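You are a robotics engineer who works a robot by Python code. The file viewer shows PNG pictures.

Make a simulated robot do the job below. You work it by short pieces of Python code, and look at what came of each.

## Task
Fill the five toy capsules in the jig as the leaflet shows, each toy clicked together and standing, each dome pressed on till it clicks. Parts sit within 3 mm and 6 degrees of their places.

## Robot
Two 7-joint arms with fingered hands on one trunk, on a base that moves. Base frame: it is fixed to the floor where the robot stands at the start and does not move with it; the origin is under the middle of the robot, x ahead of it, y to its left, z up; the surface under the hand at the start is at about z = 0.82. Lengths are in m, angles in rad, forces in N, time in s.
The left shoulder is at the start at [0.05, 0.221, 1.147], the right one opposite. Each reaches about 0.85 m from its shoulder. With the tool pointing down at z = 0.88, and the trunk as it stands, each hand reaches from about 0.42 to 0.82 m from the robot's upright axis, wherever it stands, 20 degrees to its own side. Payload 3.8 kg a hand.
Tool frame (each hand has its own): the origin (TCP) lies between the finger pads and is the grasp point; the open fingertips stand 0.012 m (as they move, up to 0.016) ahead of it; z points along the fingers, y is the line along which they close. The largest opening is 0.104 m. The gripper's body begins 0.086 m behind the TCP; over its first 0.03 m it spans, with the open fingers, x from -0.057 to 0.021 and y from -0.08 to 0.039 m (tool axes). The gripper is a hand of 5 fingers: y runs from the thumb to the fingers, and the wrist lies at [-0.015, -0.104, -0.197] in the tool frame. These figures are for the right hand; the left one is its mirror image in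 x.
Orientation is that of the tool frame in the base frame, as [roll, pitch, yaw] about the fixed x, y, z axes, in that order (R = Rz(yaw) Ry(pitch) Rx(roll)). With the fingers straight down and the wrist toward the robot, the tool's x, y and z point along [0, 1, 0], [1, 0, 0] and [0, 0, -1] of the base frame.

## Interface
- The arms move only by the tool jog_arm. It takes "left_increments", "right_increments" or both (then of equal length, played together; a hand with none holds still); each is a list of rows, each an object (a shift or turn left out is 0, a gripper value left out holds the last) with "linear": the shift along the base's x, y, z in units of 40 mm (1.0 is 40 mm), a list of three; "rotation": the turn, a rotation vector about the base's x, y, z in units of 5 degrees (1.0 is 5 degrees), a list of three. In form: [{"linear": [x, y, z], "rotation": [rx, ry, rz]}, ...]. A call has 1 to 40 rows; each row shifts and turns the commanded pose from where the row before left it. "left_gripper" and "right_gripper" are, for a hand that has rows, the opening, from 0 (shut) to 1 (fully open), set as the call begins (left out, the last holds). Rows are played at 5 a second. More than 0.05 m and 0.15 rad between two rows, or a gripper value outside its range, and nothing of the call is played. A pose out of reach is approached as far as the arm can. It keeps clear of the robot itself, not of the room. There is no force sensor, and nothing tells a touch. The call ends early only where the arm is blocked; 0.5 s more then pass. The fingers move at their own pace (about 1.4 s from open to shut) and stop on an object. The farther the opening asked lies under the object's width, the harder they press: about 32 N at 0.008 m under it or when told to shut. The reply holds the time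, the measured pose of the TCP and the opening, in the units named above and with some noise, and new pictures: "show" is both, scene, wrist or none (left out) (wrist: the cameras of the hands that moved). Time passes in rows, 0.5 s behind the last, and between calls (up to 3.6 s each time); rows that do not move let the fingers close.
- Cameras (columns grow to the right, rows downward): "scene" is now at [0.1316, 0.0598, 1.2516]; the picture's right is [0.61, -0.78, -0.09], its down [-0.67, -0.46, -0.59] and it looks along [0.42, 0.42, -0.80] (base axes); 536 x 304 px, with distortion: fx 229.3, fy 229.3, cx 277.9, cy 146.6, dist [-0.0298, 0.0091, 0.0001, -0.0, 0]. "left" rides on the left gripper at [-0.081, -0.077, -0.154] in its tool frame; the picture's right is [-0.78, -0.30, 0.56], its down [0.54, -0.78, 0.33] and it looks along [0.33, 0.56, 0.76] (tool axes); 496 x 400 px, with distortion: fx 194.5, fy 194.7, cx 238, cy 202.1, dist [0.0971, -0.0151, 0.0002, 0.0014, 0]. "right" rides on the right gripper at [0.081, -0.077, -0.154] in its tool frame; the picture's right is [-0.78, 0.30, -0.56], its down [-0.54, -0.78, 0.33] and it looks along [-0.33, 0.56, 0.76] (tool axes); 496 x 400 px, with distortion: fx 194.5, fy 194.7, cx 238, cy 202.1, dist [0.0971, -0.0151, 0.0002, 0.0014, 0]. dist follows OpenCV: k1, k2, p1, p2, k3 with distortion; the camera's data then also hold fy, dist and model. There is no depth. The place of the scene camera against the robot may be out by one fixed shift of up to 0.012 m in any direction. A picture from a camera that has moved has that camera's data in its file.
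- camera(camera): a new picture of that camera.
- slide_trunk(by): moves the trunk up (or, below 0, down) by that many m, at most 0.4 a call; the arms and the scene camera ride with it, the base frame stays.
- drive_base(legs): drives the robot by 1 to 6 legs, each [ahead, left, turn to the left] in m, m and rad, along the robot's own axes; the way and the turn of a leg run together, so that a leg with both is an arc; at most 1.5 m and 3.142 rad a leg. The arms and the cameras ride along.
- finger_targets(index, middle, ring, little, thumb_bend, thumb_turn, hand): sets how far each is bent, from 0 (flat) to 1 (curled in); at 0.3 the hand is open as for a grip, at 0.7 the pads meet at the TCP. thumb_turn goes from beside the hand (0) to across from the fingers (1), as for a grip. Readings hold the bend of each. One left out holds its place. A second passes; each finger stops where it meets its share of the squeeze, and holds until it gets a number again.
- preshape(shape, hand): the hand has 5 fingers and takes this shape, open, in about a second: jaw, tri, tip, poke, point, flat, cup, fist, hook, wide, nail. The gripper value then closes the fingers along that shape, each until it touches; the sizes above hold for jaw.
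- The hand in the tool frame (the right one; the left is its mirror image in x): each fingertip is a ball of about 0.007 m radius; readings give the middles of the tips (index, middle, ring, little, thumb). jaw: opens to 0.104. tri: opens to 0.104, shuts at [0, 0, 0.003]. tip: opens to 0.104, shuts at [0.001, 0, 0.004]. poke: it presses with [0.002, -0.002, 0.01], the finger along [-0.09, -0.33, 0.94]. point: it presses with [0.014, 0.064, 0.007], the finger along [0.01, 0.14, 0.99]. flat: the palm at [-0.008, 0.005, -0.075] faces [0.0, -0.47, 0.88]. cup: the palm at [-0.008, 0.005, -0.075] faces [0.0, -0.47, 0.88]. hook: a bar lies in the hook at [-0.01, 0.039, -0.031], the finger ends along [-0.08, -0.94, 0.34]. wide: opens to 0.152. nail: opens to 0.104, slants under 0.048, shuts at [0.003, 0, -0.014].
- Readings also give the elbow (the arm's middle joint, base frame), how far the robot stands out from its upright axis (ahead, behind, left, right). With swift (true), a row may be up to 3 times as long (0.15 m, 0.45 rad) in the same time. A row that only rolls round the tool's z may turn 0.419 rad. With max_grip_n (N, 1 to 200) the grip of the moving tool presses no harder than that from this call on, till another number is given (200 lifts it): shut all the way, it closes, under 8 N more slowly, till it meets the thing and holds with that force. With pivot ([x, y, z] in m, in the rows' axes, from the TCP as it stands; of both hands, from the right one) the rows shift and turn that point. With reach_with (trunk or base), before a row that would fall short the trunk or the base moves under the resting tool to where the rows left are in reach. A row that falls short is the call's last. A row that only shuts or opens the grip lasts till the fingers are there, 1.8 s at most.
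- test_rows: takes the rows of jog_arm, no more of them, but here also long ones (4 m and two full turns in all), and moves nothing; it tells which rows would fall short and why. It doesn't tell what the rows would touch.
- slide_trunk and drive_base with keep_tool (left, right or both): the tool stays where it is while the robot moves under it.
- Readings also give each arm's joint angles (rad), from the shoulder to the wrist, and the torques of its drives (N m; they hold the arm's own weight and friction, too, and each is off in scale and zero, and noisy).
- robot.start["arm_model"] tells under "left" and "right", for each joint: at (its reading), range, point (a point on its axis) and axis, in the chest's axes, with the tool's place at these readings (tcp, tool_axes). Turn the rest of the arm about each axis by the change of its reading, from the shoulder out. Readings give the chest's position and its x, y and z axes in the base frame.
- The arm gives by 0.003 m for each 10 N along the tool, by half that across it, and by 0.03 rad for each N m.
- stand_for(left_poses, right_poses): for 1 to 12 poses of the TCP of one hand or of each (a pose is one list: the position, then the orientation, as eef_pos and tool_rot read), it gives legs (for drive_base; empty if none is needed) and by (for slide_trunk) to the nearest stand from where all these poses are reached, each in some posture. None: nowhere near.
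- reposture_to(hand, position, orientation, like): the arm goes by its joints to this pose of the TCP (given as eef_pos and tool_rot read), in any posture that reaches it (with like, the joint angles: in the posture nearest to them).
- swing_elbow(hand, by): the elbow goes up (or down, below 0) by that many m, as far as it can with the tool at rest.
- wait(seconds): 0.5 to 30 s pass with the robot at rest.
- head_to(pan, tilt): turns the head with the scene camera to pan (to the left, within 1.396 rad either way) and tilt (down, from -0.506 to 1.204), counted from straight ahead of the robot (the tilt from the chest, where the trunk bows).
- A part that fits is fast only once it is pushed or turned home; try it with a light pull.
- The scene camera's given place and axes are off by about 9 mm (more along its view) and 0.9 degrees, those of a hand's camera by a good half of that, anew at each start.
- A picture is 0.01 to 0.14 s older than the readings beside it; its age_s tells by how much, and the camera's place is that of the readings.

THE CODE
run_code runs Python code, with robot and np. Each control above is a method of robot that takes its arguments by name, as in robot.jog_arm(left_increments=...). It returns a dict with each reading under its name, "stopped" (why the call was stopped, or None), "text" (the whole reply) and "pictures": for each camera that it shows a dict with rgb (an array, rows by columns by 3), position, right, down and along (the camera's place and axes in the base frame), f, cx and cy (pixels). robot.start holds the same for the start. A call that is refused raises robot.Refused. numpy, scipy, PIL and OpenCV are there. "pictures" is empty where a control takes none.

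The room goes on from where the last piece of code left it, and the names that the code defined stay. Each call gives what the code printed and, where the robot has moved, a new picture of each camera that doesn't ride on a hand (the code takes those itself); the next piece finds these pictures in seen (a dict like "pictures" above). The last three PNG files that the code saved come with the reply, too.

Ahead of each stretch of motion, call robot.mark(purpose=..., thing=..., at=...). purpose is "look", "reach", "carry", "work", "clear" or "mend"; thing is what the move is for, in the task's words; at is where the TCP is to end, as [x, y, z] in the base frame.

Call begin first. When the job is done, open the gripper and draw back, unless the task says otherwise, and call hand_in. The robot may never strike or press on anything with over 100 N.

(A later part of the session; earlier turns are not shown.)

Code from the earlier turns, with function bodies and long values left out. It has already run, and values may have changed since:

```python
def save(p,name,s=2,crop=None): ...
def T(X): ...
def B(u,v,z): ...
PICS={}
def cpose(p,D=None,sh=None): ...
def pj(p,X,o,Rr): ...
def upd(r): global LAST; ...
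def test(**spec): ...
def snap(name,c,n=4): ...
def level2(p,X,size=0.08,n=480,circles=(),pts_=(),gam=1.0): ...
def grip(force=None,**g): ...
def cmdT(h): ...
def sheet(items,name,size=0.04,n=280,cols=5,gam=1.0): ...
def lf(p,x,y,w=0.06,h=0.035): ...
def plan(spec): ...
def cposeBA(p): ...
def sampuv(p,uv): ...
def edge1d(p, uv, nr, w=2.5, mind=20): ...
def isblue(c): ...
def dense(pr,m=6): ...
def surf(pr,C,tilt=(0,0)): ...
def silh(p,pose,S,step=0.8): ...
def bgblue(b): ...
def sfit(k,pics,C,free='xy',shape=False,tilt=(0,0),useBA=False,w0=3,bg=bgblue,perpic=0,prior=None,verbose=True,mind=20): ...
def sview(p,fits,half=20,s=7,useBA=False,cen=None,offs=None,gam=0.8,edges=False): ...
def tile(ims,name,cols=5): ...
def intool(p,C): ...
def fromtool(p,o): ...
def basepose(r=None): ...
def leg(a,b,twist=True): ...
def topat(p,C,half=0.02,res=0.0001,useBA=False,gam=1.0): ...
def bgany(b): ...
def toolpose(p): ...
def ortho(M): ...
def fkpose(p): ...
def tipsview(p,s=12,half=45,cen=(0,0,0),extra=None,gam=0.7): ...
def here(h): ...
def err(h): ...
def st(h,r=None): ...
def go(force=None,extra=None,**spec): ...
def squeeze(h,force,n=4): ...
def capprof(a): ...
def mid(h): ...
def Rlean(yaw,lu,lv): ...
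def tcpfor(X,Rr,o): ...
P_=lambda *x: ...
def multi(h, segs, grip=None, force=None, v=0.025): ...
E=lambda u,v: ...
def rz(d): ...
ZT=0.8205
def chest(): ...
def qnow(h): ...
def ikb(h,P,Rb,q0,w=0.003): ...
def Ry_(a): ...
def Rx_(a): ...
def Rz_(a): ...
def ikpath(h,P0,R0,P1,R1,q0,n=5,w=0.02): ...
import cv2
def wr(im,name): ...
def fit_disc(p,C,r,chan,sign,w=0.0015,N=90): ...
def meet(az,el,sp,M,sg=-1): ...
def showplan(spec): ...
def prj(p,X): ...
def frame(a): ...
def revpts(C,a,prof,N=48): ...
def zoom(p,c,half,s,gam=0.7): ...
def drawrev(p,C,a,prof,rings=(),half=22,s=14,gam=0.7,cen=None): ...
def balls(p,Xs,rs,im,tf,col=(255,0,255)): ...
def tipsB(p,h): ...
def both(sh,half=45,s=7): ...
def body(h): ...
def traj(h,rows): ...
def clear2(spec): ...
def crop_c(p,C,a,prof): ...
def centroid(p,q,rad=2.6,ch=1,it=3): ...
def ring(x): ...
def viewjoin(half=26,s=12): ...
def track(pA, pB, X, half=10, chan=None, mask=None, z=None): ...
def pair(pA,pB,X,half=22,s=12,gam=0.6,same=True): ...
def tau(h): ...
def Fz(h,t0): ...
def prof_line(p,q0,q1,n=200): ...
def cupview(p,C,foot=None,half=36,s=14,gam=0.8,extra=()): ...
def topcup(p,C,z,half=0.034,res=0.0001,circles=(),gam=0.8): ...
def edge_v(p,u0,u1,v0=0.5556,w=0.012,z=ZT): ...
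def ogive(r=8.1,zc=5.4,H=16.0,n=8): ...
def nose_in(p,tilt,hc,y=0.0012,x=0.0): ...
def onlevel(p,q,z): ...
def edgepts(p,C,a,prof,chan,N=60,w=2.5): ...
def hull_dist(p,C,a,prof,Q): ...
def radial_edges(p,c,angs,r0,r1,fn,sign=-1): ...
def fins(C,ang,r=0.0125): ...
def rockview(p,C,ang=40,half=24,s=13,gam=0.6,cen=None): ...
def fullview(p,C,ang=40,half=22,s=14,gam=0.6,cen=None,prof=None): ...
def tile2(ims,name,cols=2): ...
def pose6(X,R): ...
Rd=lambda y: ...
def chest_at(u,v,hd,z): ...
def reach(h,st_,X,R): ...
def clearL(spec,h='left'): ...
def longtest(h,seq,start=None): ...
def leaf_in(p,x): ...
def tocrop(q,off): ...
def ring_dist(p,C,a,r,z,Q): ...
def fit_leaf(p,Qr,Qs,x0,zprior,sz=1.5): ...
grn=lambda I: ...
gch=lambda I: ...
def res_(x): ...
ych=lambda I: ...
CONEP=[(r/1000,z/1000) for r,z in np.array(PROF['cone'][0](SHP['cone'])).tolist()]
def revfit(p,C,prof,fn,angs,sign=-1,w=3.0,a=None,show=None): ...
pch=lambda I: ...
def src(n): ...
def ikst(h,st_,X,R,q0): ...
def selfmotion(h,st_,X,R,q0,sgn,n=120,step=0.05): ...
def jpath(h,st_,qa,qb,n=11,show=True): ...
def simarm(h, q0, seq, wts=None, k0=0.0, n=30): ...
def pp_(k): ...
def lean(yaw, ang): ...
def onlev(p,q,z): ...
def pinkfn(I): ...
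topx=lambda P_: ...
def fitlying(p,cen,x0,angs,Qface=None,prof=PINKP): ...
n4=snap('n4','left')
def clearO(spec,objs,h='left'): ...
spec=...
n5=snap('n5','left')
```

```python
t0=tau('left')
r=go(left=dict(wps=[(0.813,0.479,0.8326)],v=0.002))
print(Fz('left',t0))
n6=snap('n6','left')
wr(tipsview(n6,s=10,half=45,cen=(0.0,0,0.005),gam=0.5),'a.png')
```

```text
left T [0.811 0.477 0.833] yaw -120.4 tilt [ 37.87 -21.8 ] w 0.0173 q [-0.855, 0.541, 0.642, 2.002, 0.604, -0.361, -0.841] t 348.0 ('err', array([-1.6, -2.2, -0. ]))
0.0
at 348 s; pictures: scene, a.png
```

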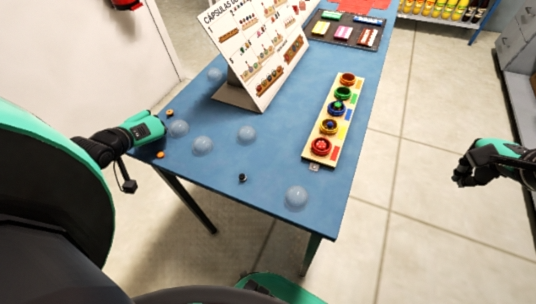

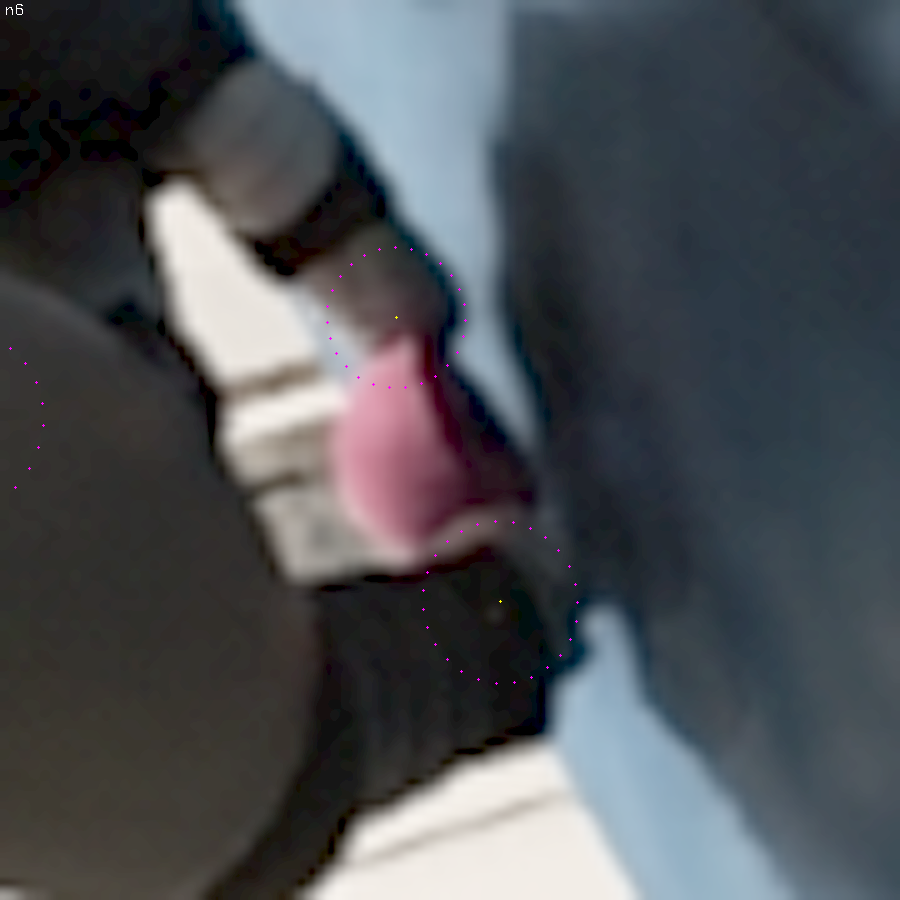

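```python
r=go(left=dict(wps=[(0.813,0.479,0.8312)],v=0.002)); print(Fz('left',t0))
r=grip(left=0.30)
n7=snap('n7','left')
wr(tipsview(n7,s=10,half=45,cen=(0.0,0,0.005),gam=0.5),'a.png')
```

```text
left T [0.814 0.478 0.831] yaw -120.3 tilt [ 37.95 -21.69] w 0.0173 q [-0.852, 0.541, 0.639, 1.997, 0.6, -0.358, -0.841] t 348.5 ('err', array([ 0.5, -1.3, -0.1]))
0.5
left T [0.813 0.478 0.831] yaw -120.3 tilt [ 37.94 -21.69] w 0.0304 q [-0.852, 0.541, 0.637, 1.997, 0.6, -0.358, -0.841] t 350.1 ('err', array([ 0.4, -1.3, -0.3]))
   tips [[-0.0011, 0.0229, 0.0037], [0.0093, -0.003, -0.0473], [0.0001, -0.0233, 0.0031]]
at 350 s; pictures: scene, a.png
```

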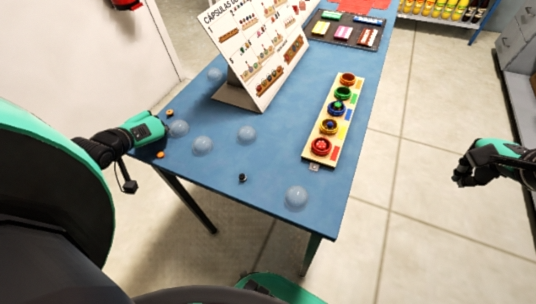

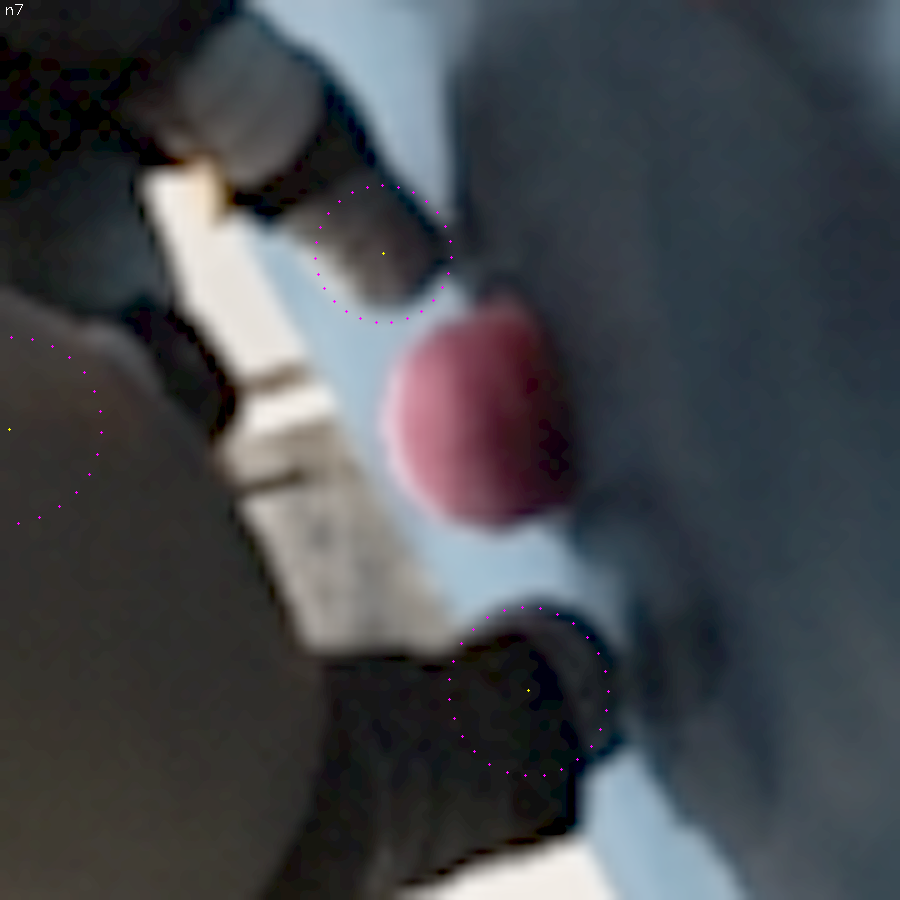

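```python
t_,R_t=toolpose(n7); o_,Rc_=cpose(n7); c0=pj(n7,t_+R_t@np.array([0,0,0.005]),o_,Rc_)[0].round().astype(int)-45
cen=(np.array([480,415.])+0.5)/10-0.5+c0
im=level2(n7,B(0.811,0.479,ZT+0.007),size=0.05,n=1000,gam=0.5); 
wr(im,'a.png')
im=level2(n5,B(0.742,0.529,ZT+0.007),size=0.04,n=1000,gam=0.7); wr(im,'b.png')
im=level2(n7,B(0.751,0.431,ZT+0.014),size=0.08,n=1000,gam=0.9); wr(im,'c.png')
```

```text
at 350 s; pictures: a.png, b.png, c.png
```

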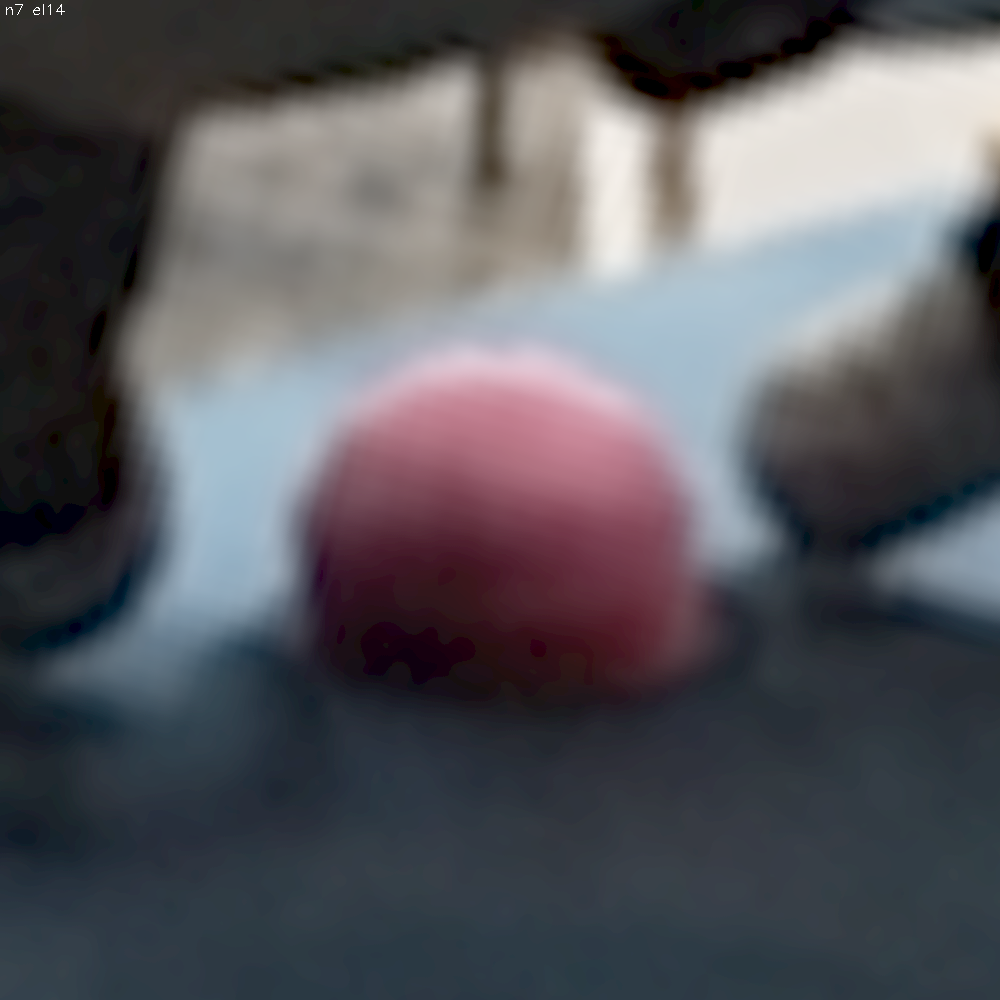

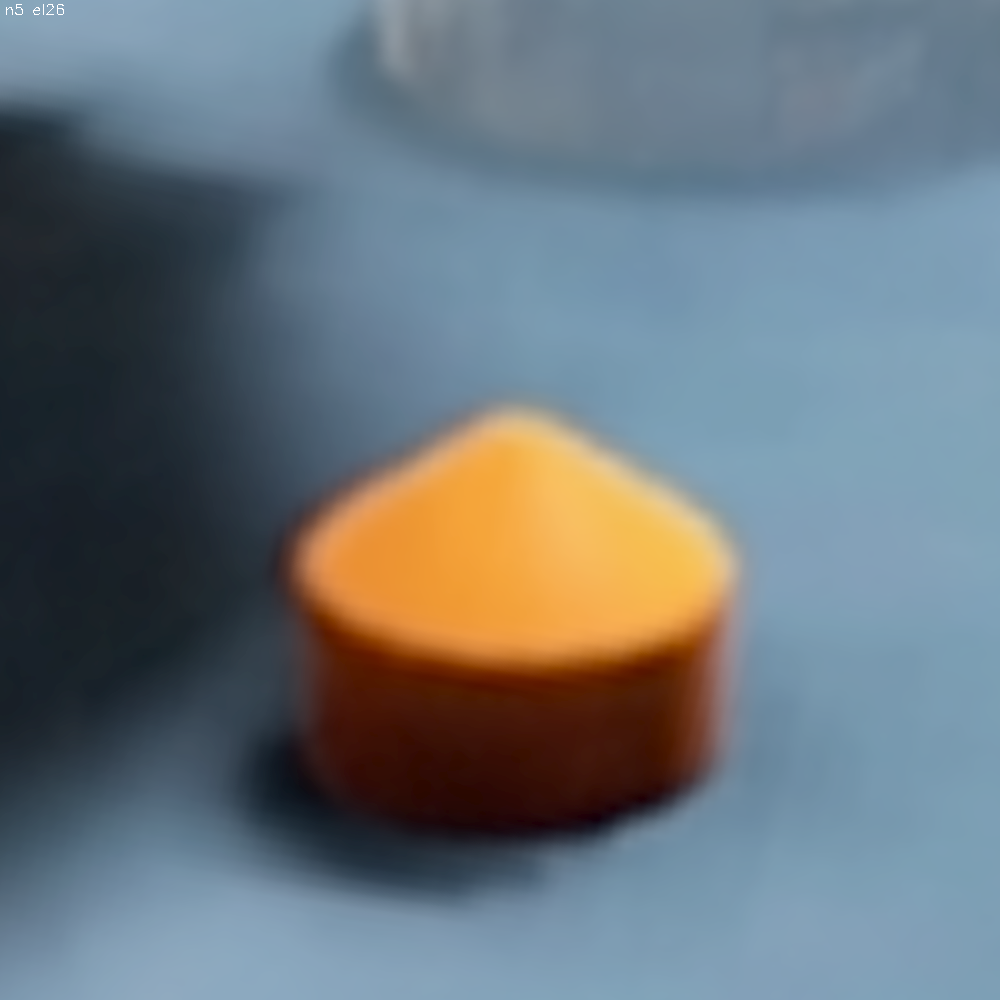

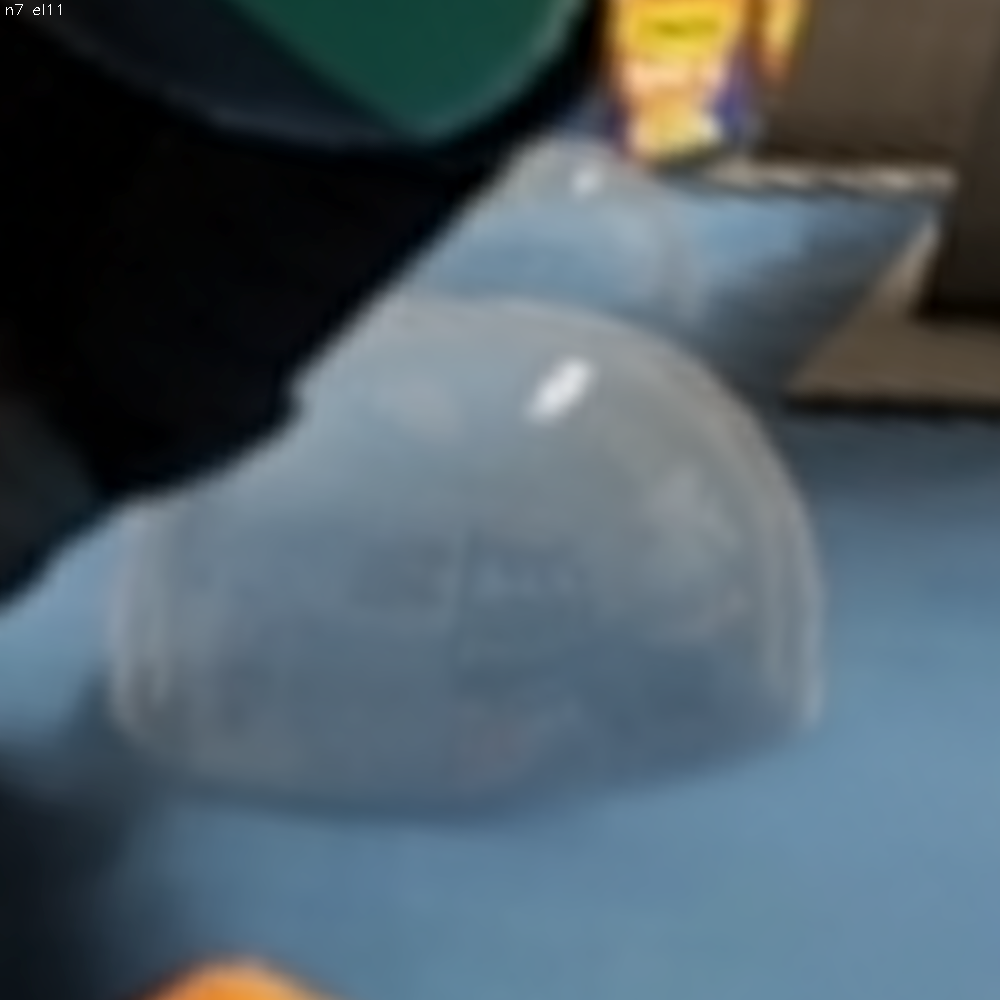

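```python
robot.mark(purpose='reach',thing='pink scoop',at=list(B(0.811,0.479,0.8334)))
spec=dict(left=dict(wps=[(0.812,0.479,0.850),(0.811,0.479,0.866)],yaw=-110,v=0.012,w=0.12,rs=(0.15,1),blend=0.02))
r=go(**spec)
upd(robot.preshape(shape='tri',hand='left'))
n8=snap('n8','left')
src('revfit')
im,tf=zoom(n8,prj(n8,B(0.812,0.45,ZT))[0],70,8,0.7); wr(im,'a.png')
```

```text
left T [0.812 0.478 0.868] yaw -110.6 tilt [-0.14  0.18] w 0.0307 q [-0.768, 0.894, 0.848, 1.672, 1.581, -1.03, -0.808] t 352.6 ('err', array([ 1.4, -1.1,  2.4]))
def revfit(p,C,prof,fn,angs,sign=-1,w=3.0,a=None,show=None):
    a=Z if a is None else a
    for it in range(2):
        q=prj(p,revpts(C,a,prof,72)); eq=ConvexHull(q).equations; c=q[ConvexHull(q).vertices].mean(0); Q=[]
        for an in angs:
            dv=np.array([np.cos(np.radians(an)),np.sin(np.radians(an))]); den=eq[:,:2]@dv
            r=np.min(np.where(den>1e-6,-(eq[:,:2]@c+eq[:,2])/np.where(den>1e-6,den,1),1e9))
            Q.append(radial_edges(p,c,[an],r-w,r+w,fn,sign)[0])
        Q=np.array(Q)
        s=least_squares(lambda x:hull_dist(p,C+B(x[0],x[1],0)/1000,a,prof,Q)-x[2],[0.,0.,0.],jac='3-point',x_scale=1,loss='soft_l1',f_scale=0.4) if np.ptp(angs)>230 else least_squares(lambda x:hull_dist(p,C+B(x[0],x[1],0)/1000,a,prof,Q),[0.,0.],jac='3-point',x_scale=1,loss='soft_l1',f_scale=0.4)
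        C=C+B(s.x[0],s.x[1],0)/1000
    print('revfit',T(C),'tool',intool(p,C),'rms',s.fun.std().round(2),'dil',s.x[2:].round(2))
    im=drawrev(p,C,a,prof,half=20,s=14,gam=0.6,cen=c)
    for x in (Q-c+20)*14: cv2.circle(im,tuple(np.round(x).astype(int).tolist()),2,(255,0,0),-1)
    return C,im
at 354 s; pictures: scene, a.png
```

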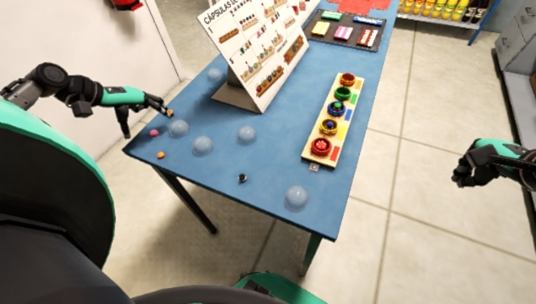

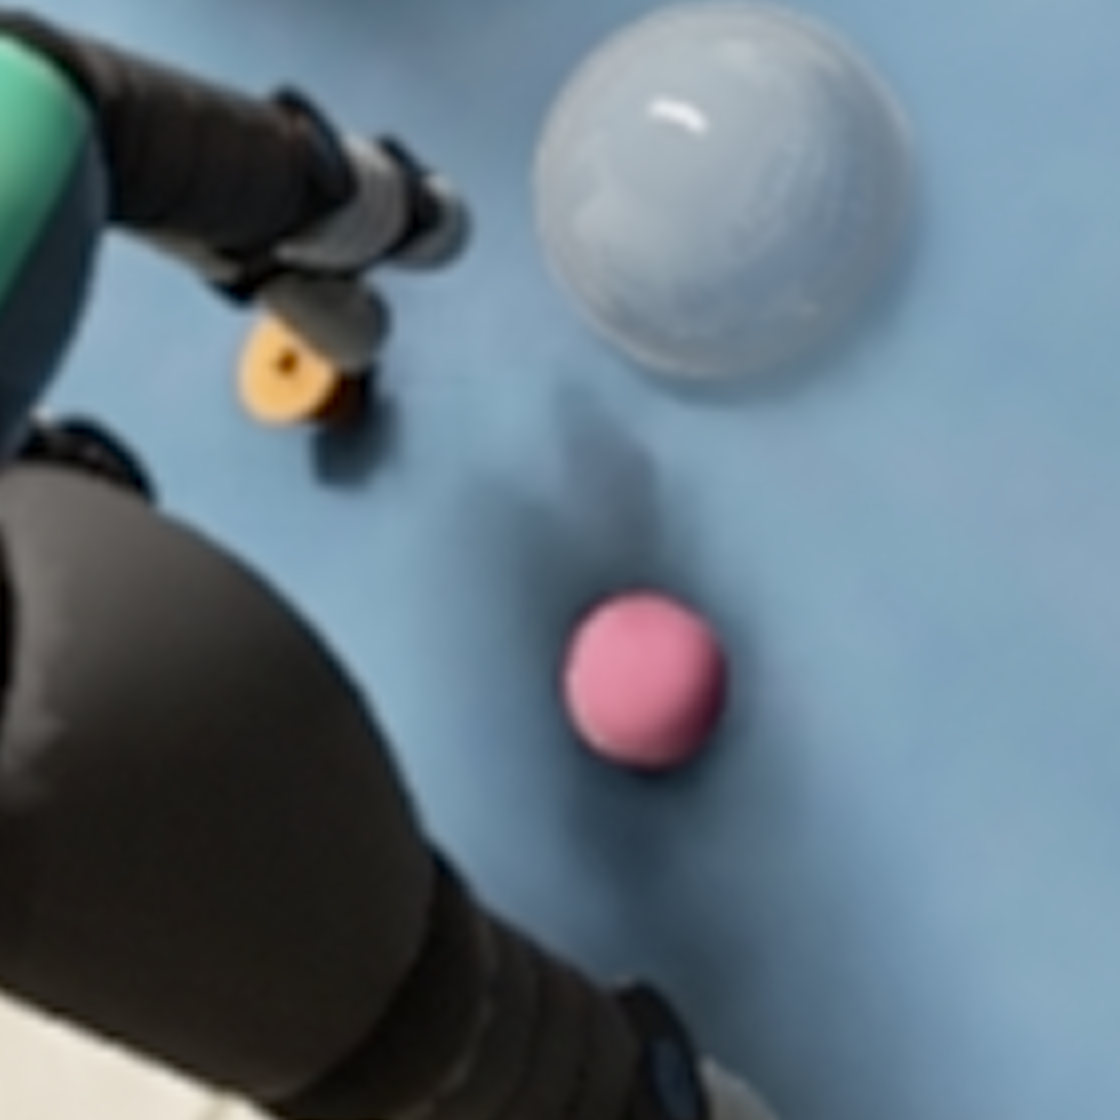

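```python
PINK2=[(0.0106,0),(0.0106,0.0008),(0.0100,0.002)]+[(0.0101*np.cos(t),0.0048+0.0101*np.sin(t)) for t in np.radians(np.arange(0,91,10))]
Cp,im1=revfit(n8,B(0.811,0.479,ZT),PINK2,pinkfn,list(range(0,360,10)))
def conefn(I): return I[...,0]-I[...,2]
Cc,im2=revfit(n8,B(0.819,0.394,ZT),CONEP,conefn,list(range(40,240,8)))
ims=[im1,im2]
for k in ['pa','pb','pc','pd']:
    p=PICS[k]; print(k,T(toolpose(p)[0]).round(4),[p['r']['left_fingertips'][i] for i in (0,1,4)])
    ims.append(cv2.resize(tipsview(p,s=10,half=28,cen=(0,0,0.005),gam=0.55),(560,560)))
tile(ims,'a.png',3)
print(np.round(T(toolpose(n8)[0]),4))
```

```text
revfit [0.814 0.475 0.821] tool [0.003 0.002 0.048] rms 0.29 dil [0.29]
revfit [0.818 0.394 0.821] tool [0.035 0.076 0.048] rms 0.73 dil []
pa [0.451 0.222 0.832] [[-0.0089, 0.0229, 0.0044], [0.0088, 0.0229, 0.0043], [0.0001, -0.0226, 0.0035]]
pb [0.451 0.223 0.832] [[-0.0099, 0.0139, 0.0035], [0.009, 0.0143, 0.0047], [0.0, -0.0158, 0.0033]]
pc [0.464 0.26  0.842] [[-0.0099, 0.0139, 0.0035], [0.009, 0.0143, 0.0047], [0.0004, -0.0151, 0.003]]
pd [0.488 0.334 0.849] [[-0.0099, 0.0139, 0.0035], [0.009, 0.0143, 0.0047], [0.0004, -0.0151, 0.003]]
[0.812 0.478 0.868]
at 354 s; pictures: a.png
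```

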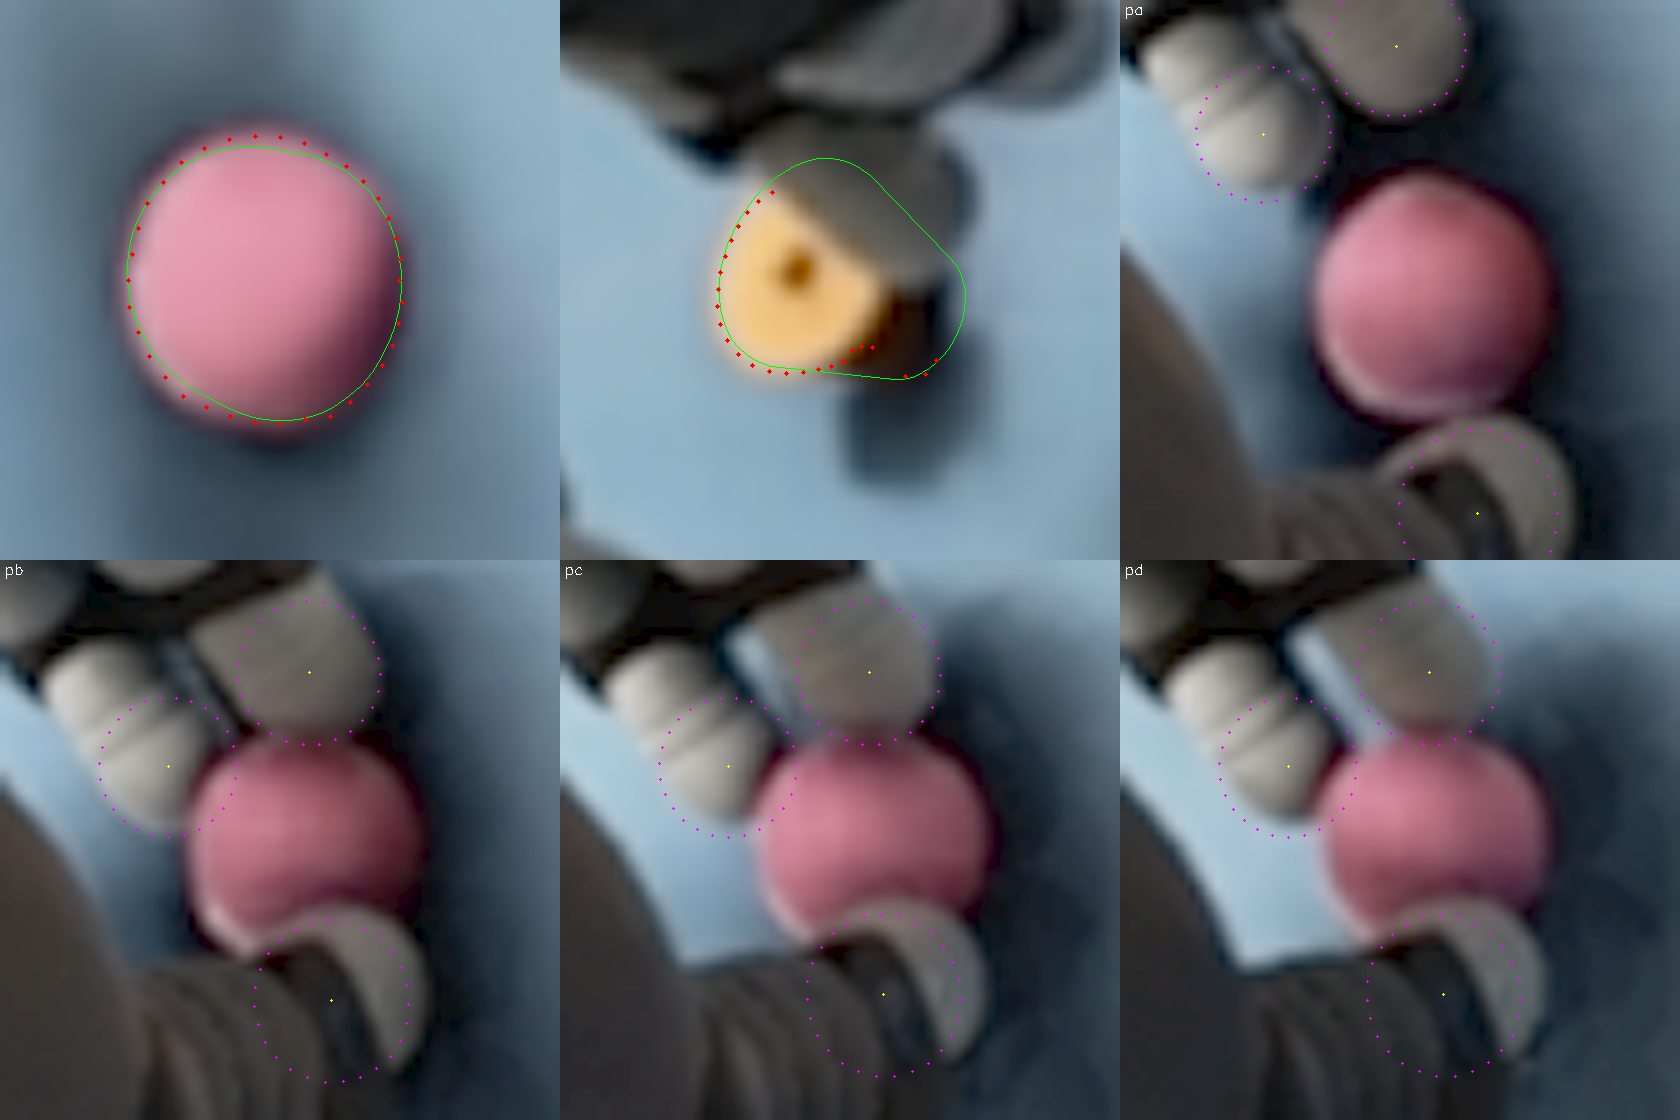

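```python
np.set_printoptions(precision=4)
def avgpose(h,n=6):
    ps_=[here(h) for i in range(n)]; return np.mean([p for p,_ in ps_],0)
print(T(Cp),T(Cc),T(avgpose('left')),cmdT('left'),intool(n8,Cp))
y_=T(Rd(-110)[:,1]); o=intool(n8,Cp)
tgt=cmdT('left')+T(Rd(-110)@np.array([o[0],o[1]-0.0008,0])); tgt[2]=0.8345; print(tgt)
r=go(left=dict(wps=[(tgt[0],tgt[1],0.856),tuple(tgt)],v=0.007,grip=0.30))
n9=snap('n9','left'); t0=tau('left')
C9,im=revfit(n9,Cp,PINK2,pinkfn,list(range(100,400,10)))
tile([im,cv2.resize(tipsview(n9,s=10,half=28,cen=(0,0,0.005),gam=0.55),(560,560)),cv2.resize(tipsview(PICS['pa'],s=10,half=28,cen=(0,0,0.005),gam=0.55),(560,560))],'a.png',3)
```

```text
[0.8143 0.4747 0.8205] [0.8177 0.3944 0.8205] [0.8123 0.4779 0.8683] [0.811 0.479 0.866] [0.0031 0.0024 0.0478]
[0.8133 0.4764 0.8345]
left T [0.8138 0.4759 0.8351] yaw -110.6 tilt [-0.06  0.21] w 0.0316 q [-0.71, 0.894, 0.745, 1.602, 1.58, -0.974, -0.864] t 355.5 ('err', array([ 0.4, -0.5,  0.6]))
revfit [0.8135 0.4763 0.8205] tool [-0.0003 -0.0002  0.0146] rms 0.38 dil [0.18]
at 356 s; pictures: scene, a.png
```

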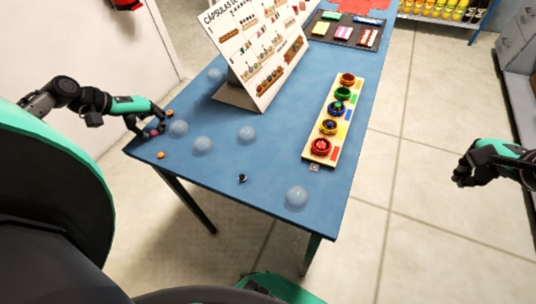

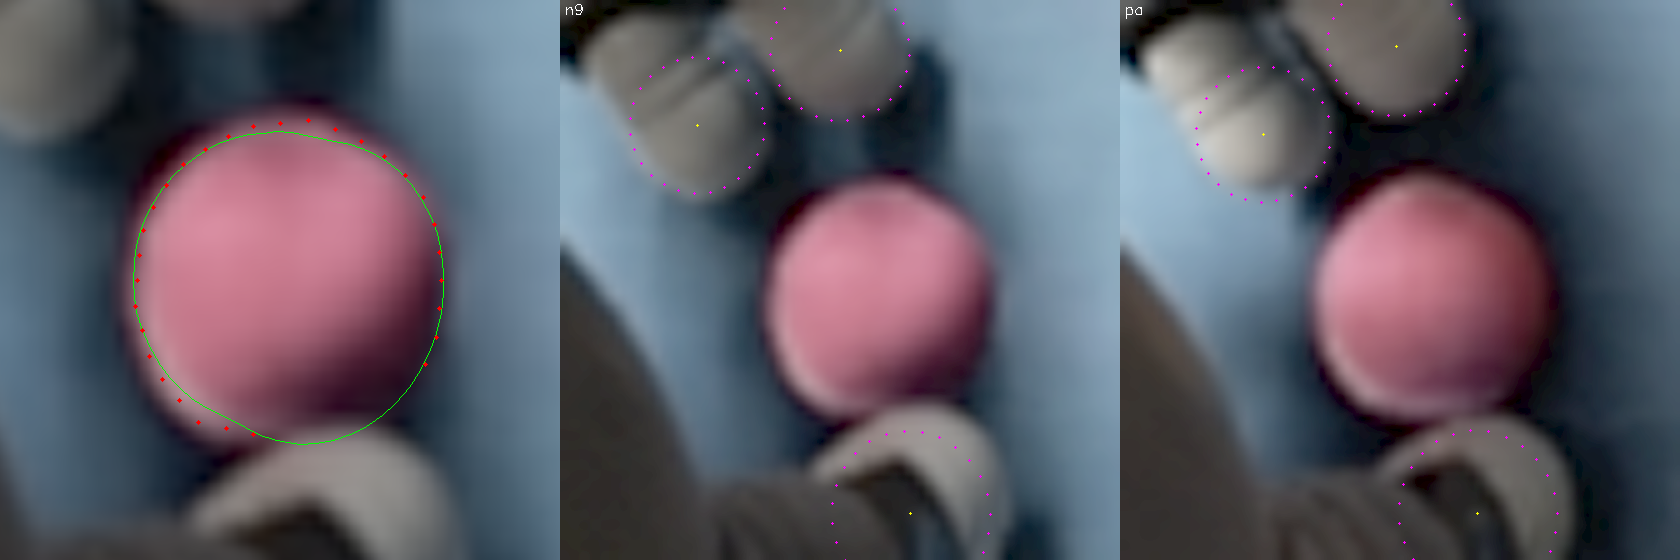

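```python
r=go(left=dict(wps=[(tgt[0],tgt[1],0.8316)],v=0.002)); print(Fz('left',t0))
na=snap('na','left')
Ca,im=revfit(na,C9,PINK2,pinkfn,list(range(100,400,10)))
print(track(n9,na,B(0.753,0.43,ZT+0.002),half=30))
tile([im,cv2.resize(tipsview(na,s=10,half=28,cen=(0,0,0.005),gam=0.55),(560,560)),cv2.resize(tipsview(PICS['pa'],s=10,half=28,cen=(0,0,0.005),gam=0.55),(560,560))],'a.png',3)
```

```text
left T [0.8139 0.4751 0.8327] yaw -110.6 tilt [-0.07  0.14] w 0.0322 q [-0.707, 0.894, 0.738, 1.599, 1.58, -0.969, -0.867] t 356.4 ('err', array([ 0.5, -1.3,  1.1]))
1.1
revfit [0.8137 0.4757 0.8205] tool [-0.0003 -0.0005  0.0122] rms 0.4 dil [0.27]
(array([ 0.12, -0.8 ]), np.float64(0.01))
at 356 s; pictures: scene, a.png
```

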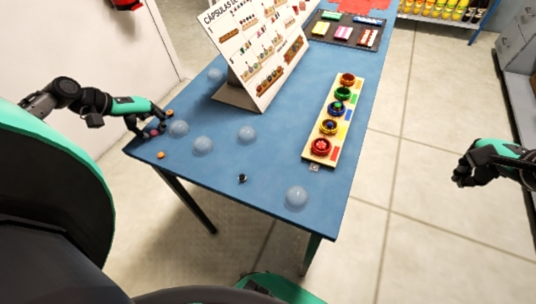

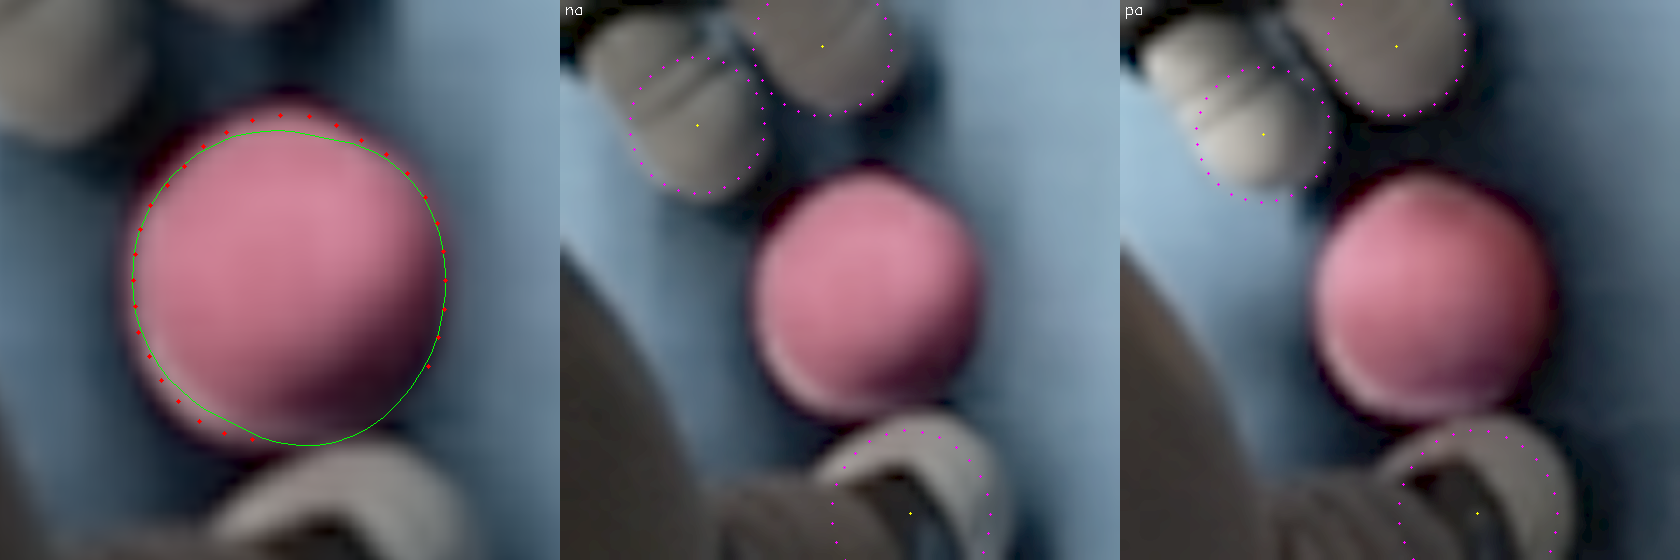

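```python
r=grip(force=1.5,left=0.0)
nb=snap('nb','left'); print(Fz('left',t0))
tv=lambda p:cv2.resize(tipsview(p,s=10,half=28,cen=(0,0,0.005),gam=0.55),(560,560))
tile([tv(na),tv(nb),tv(PICS['pb'])],'a.png',3)
```

```text
left T [0.8138 0.4753 0.8329] yaw -110.6 tilt [-0.05  0.15] w 0.0151 q [-0.707, 0.894, 0.738, 1.599, 1.58, -0.97, -0.867] t 357.8 ('err', array([ 0.5, -1.2,  1.3]))
   tips [[-0.0087, 0.0147, 0.0035], [0.0084, 0.0151, 0.0037], [0.0, -0.0171, 0.0032]]
1.0
at 358 s; pictures: scene, a.png
```

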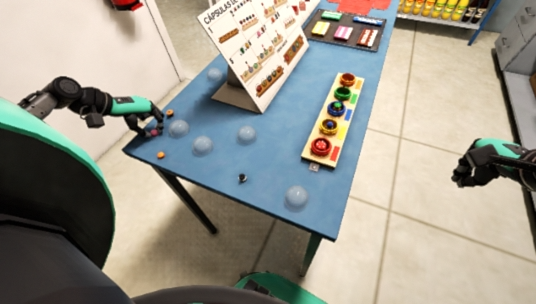

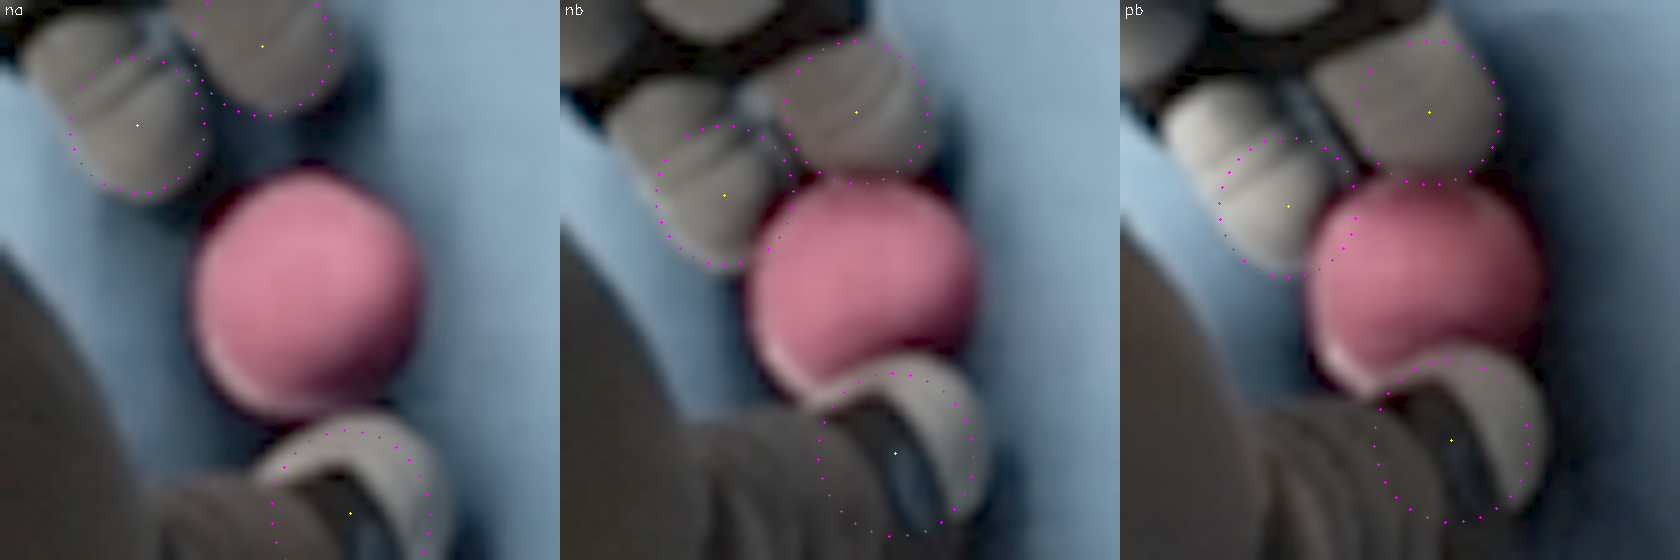

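```python
robot.mark(purpose='carry',thing='pink scoop',at=list(B(0.8177,0.3944,0.852)))
r=go(left=dict(wps=[(tgt[0],tgt[1]-0.002,0.838),(0.8155,0.445,0.846)],v=0.006,blend=0.012))
nc=snap('nc','left')
Cc2,im2=revfit(nc,Cc,CONEP,conefn,list(range(-110,60,8)))
im,tf=zoom(nc,prj(nc,B(0.816,0.42,ZT+0.01))[0],40,7,0.7)
tile([tv(nb),tv(nc),im2,im],'a.png',2)
```

```text
left T [0.8156 0.4435 0.8471] yaw -110.6 tilt [-0.06  0.22] w 0.0137 q [-0.644, 0.991, 0.681, 1.543, 1.606, -0.962, -0.822] t 359.9 ('err', array([ 0.1, -1.5,  1.1]))
revfit [0.8165 0.3946 0.8205] tool [0.0181 0.0456 0.0264] rms 1.05 dil []
at 360 s; pictures: scene, a.png
```

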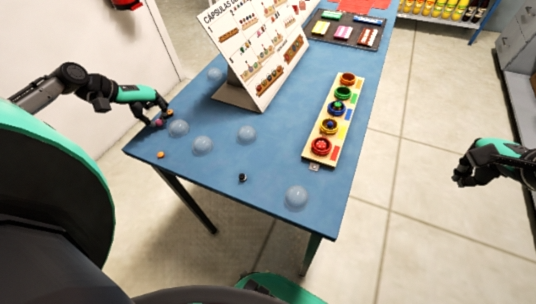

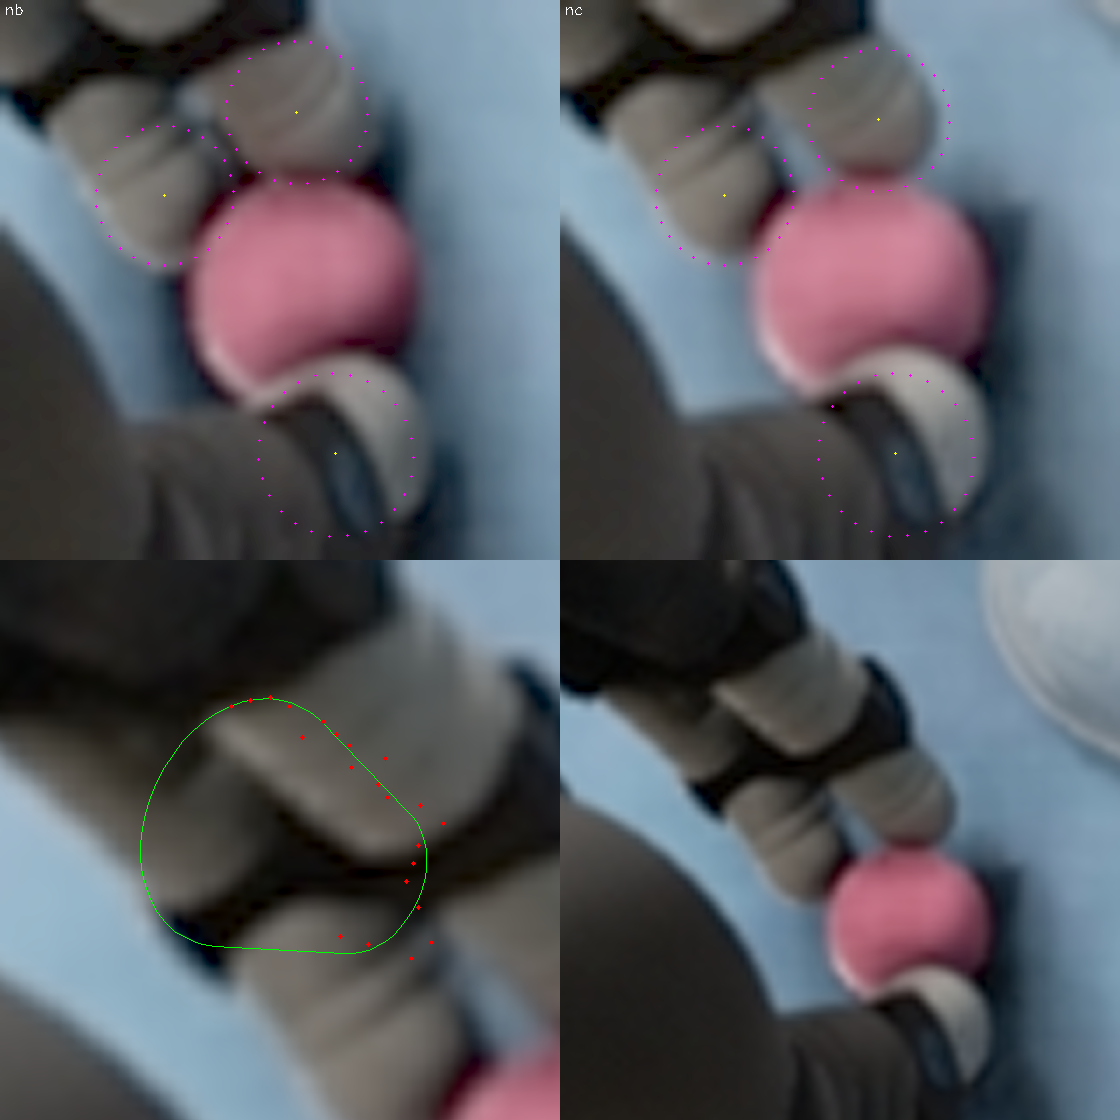

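```python
hv=np.array([0.8177,0.3957,0.8725])+T(Rd(-110)@np.array([0.003,-0.004,0]))
r=go(left=dict(wps=[(0.8165,0.432,0.868),tuple(hv)],v=0.007,blend=0.02))
nd=snap('nd','left')
Cc2,im2=revfit(nd,Cc,CONEP,conefn,list(range(-130,70,8)))
im,tf=zoom(nd,prj(nd,B(0.8177,0.3944,ZT+0.025))[0],28,20,0.7)
wr(im,'a.png'); tile([tv(nc),tv(nd),im2],'b.png',3)
```

```text
left T [0.8214 0.3982 0.8738] yaw -110.6 tilt [-0.14  0.25] w 0.0137 q [-0.508, 1.154, 0.546, 1.428, 1.679, -0.955, -0.787] t 362.5 ('err', array([-0.5, -0.3,  1.3]))
revfit [0.8177 0.3938 0.8205] tool [-0.0017  0.0055  0.0533] rms 0.9 dil []
at 363 s; pictures: scene, a.png, b.png
```

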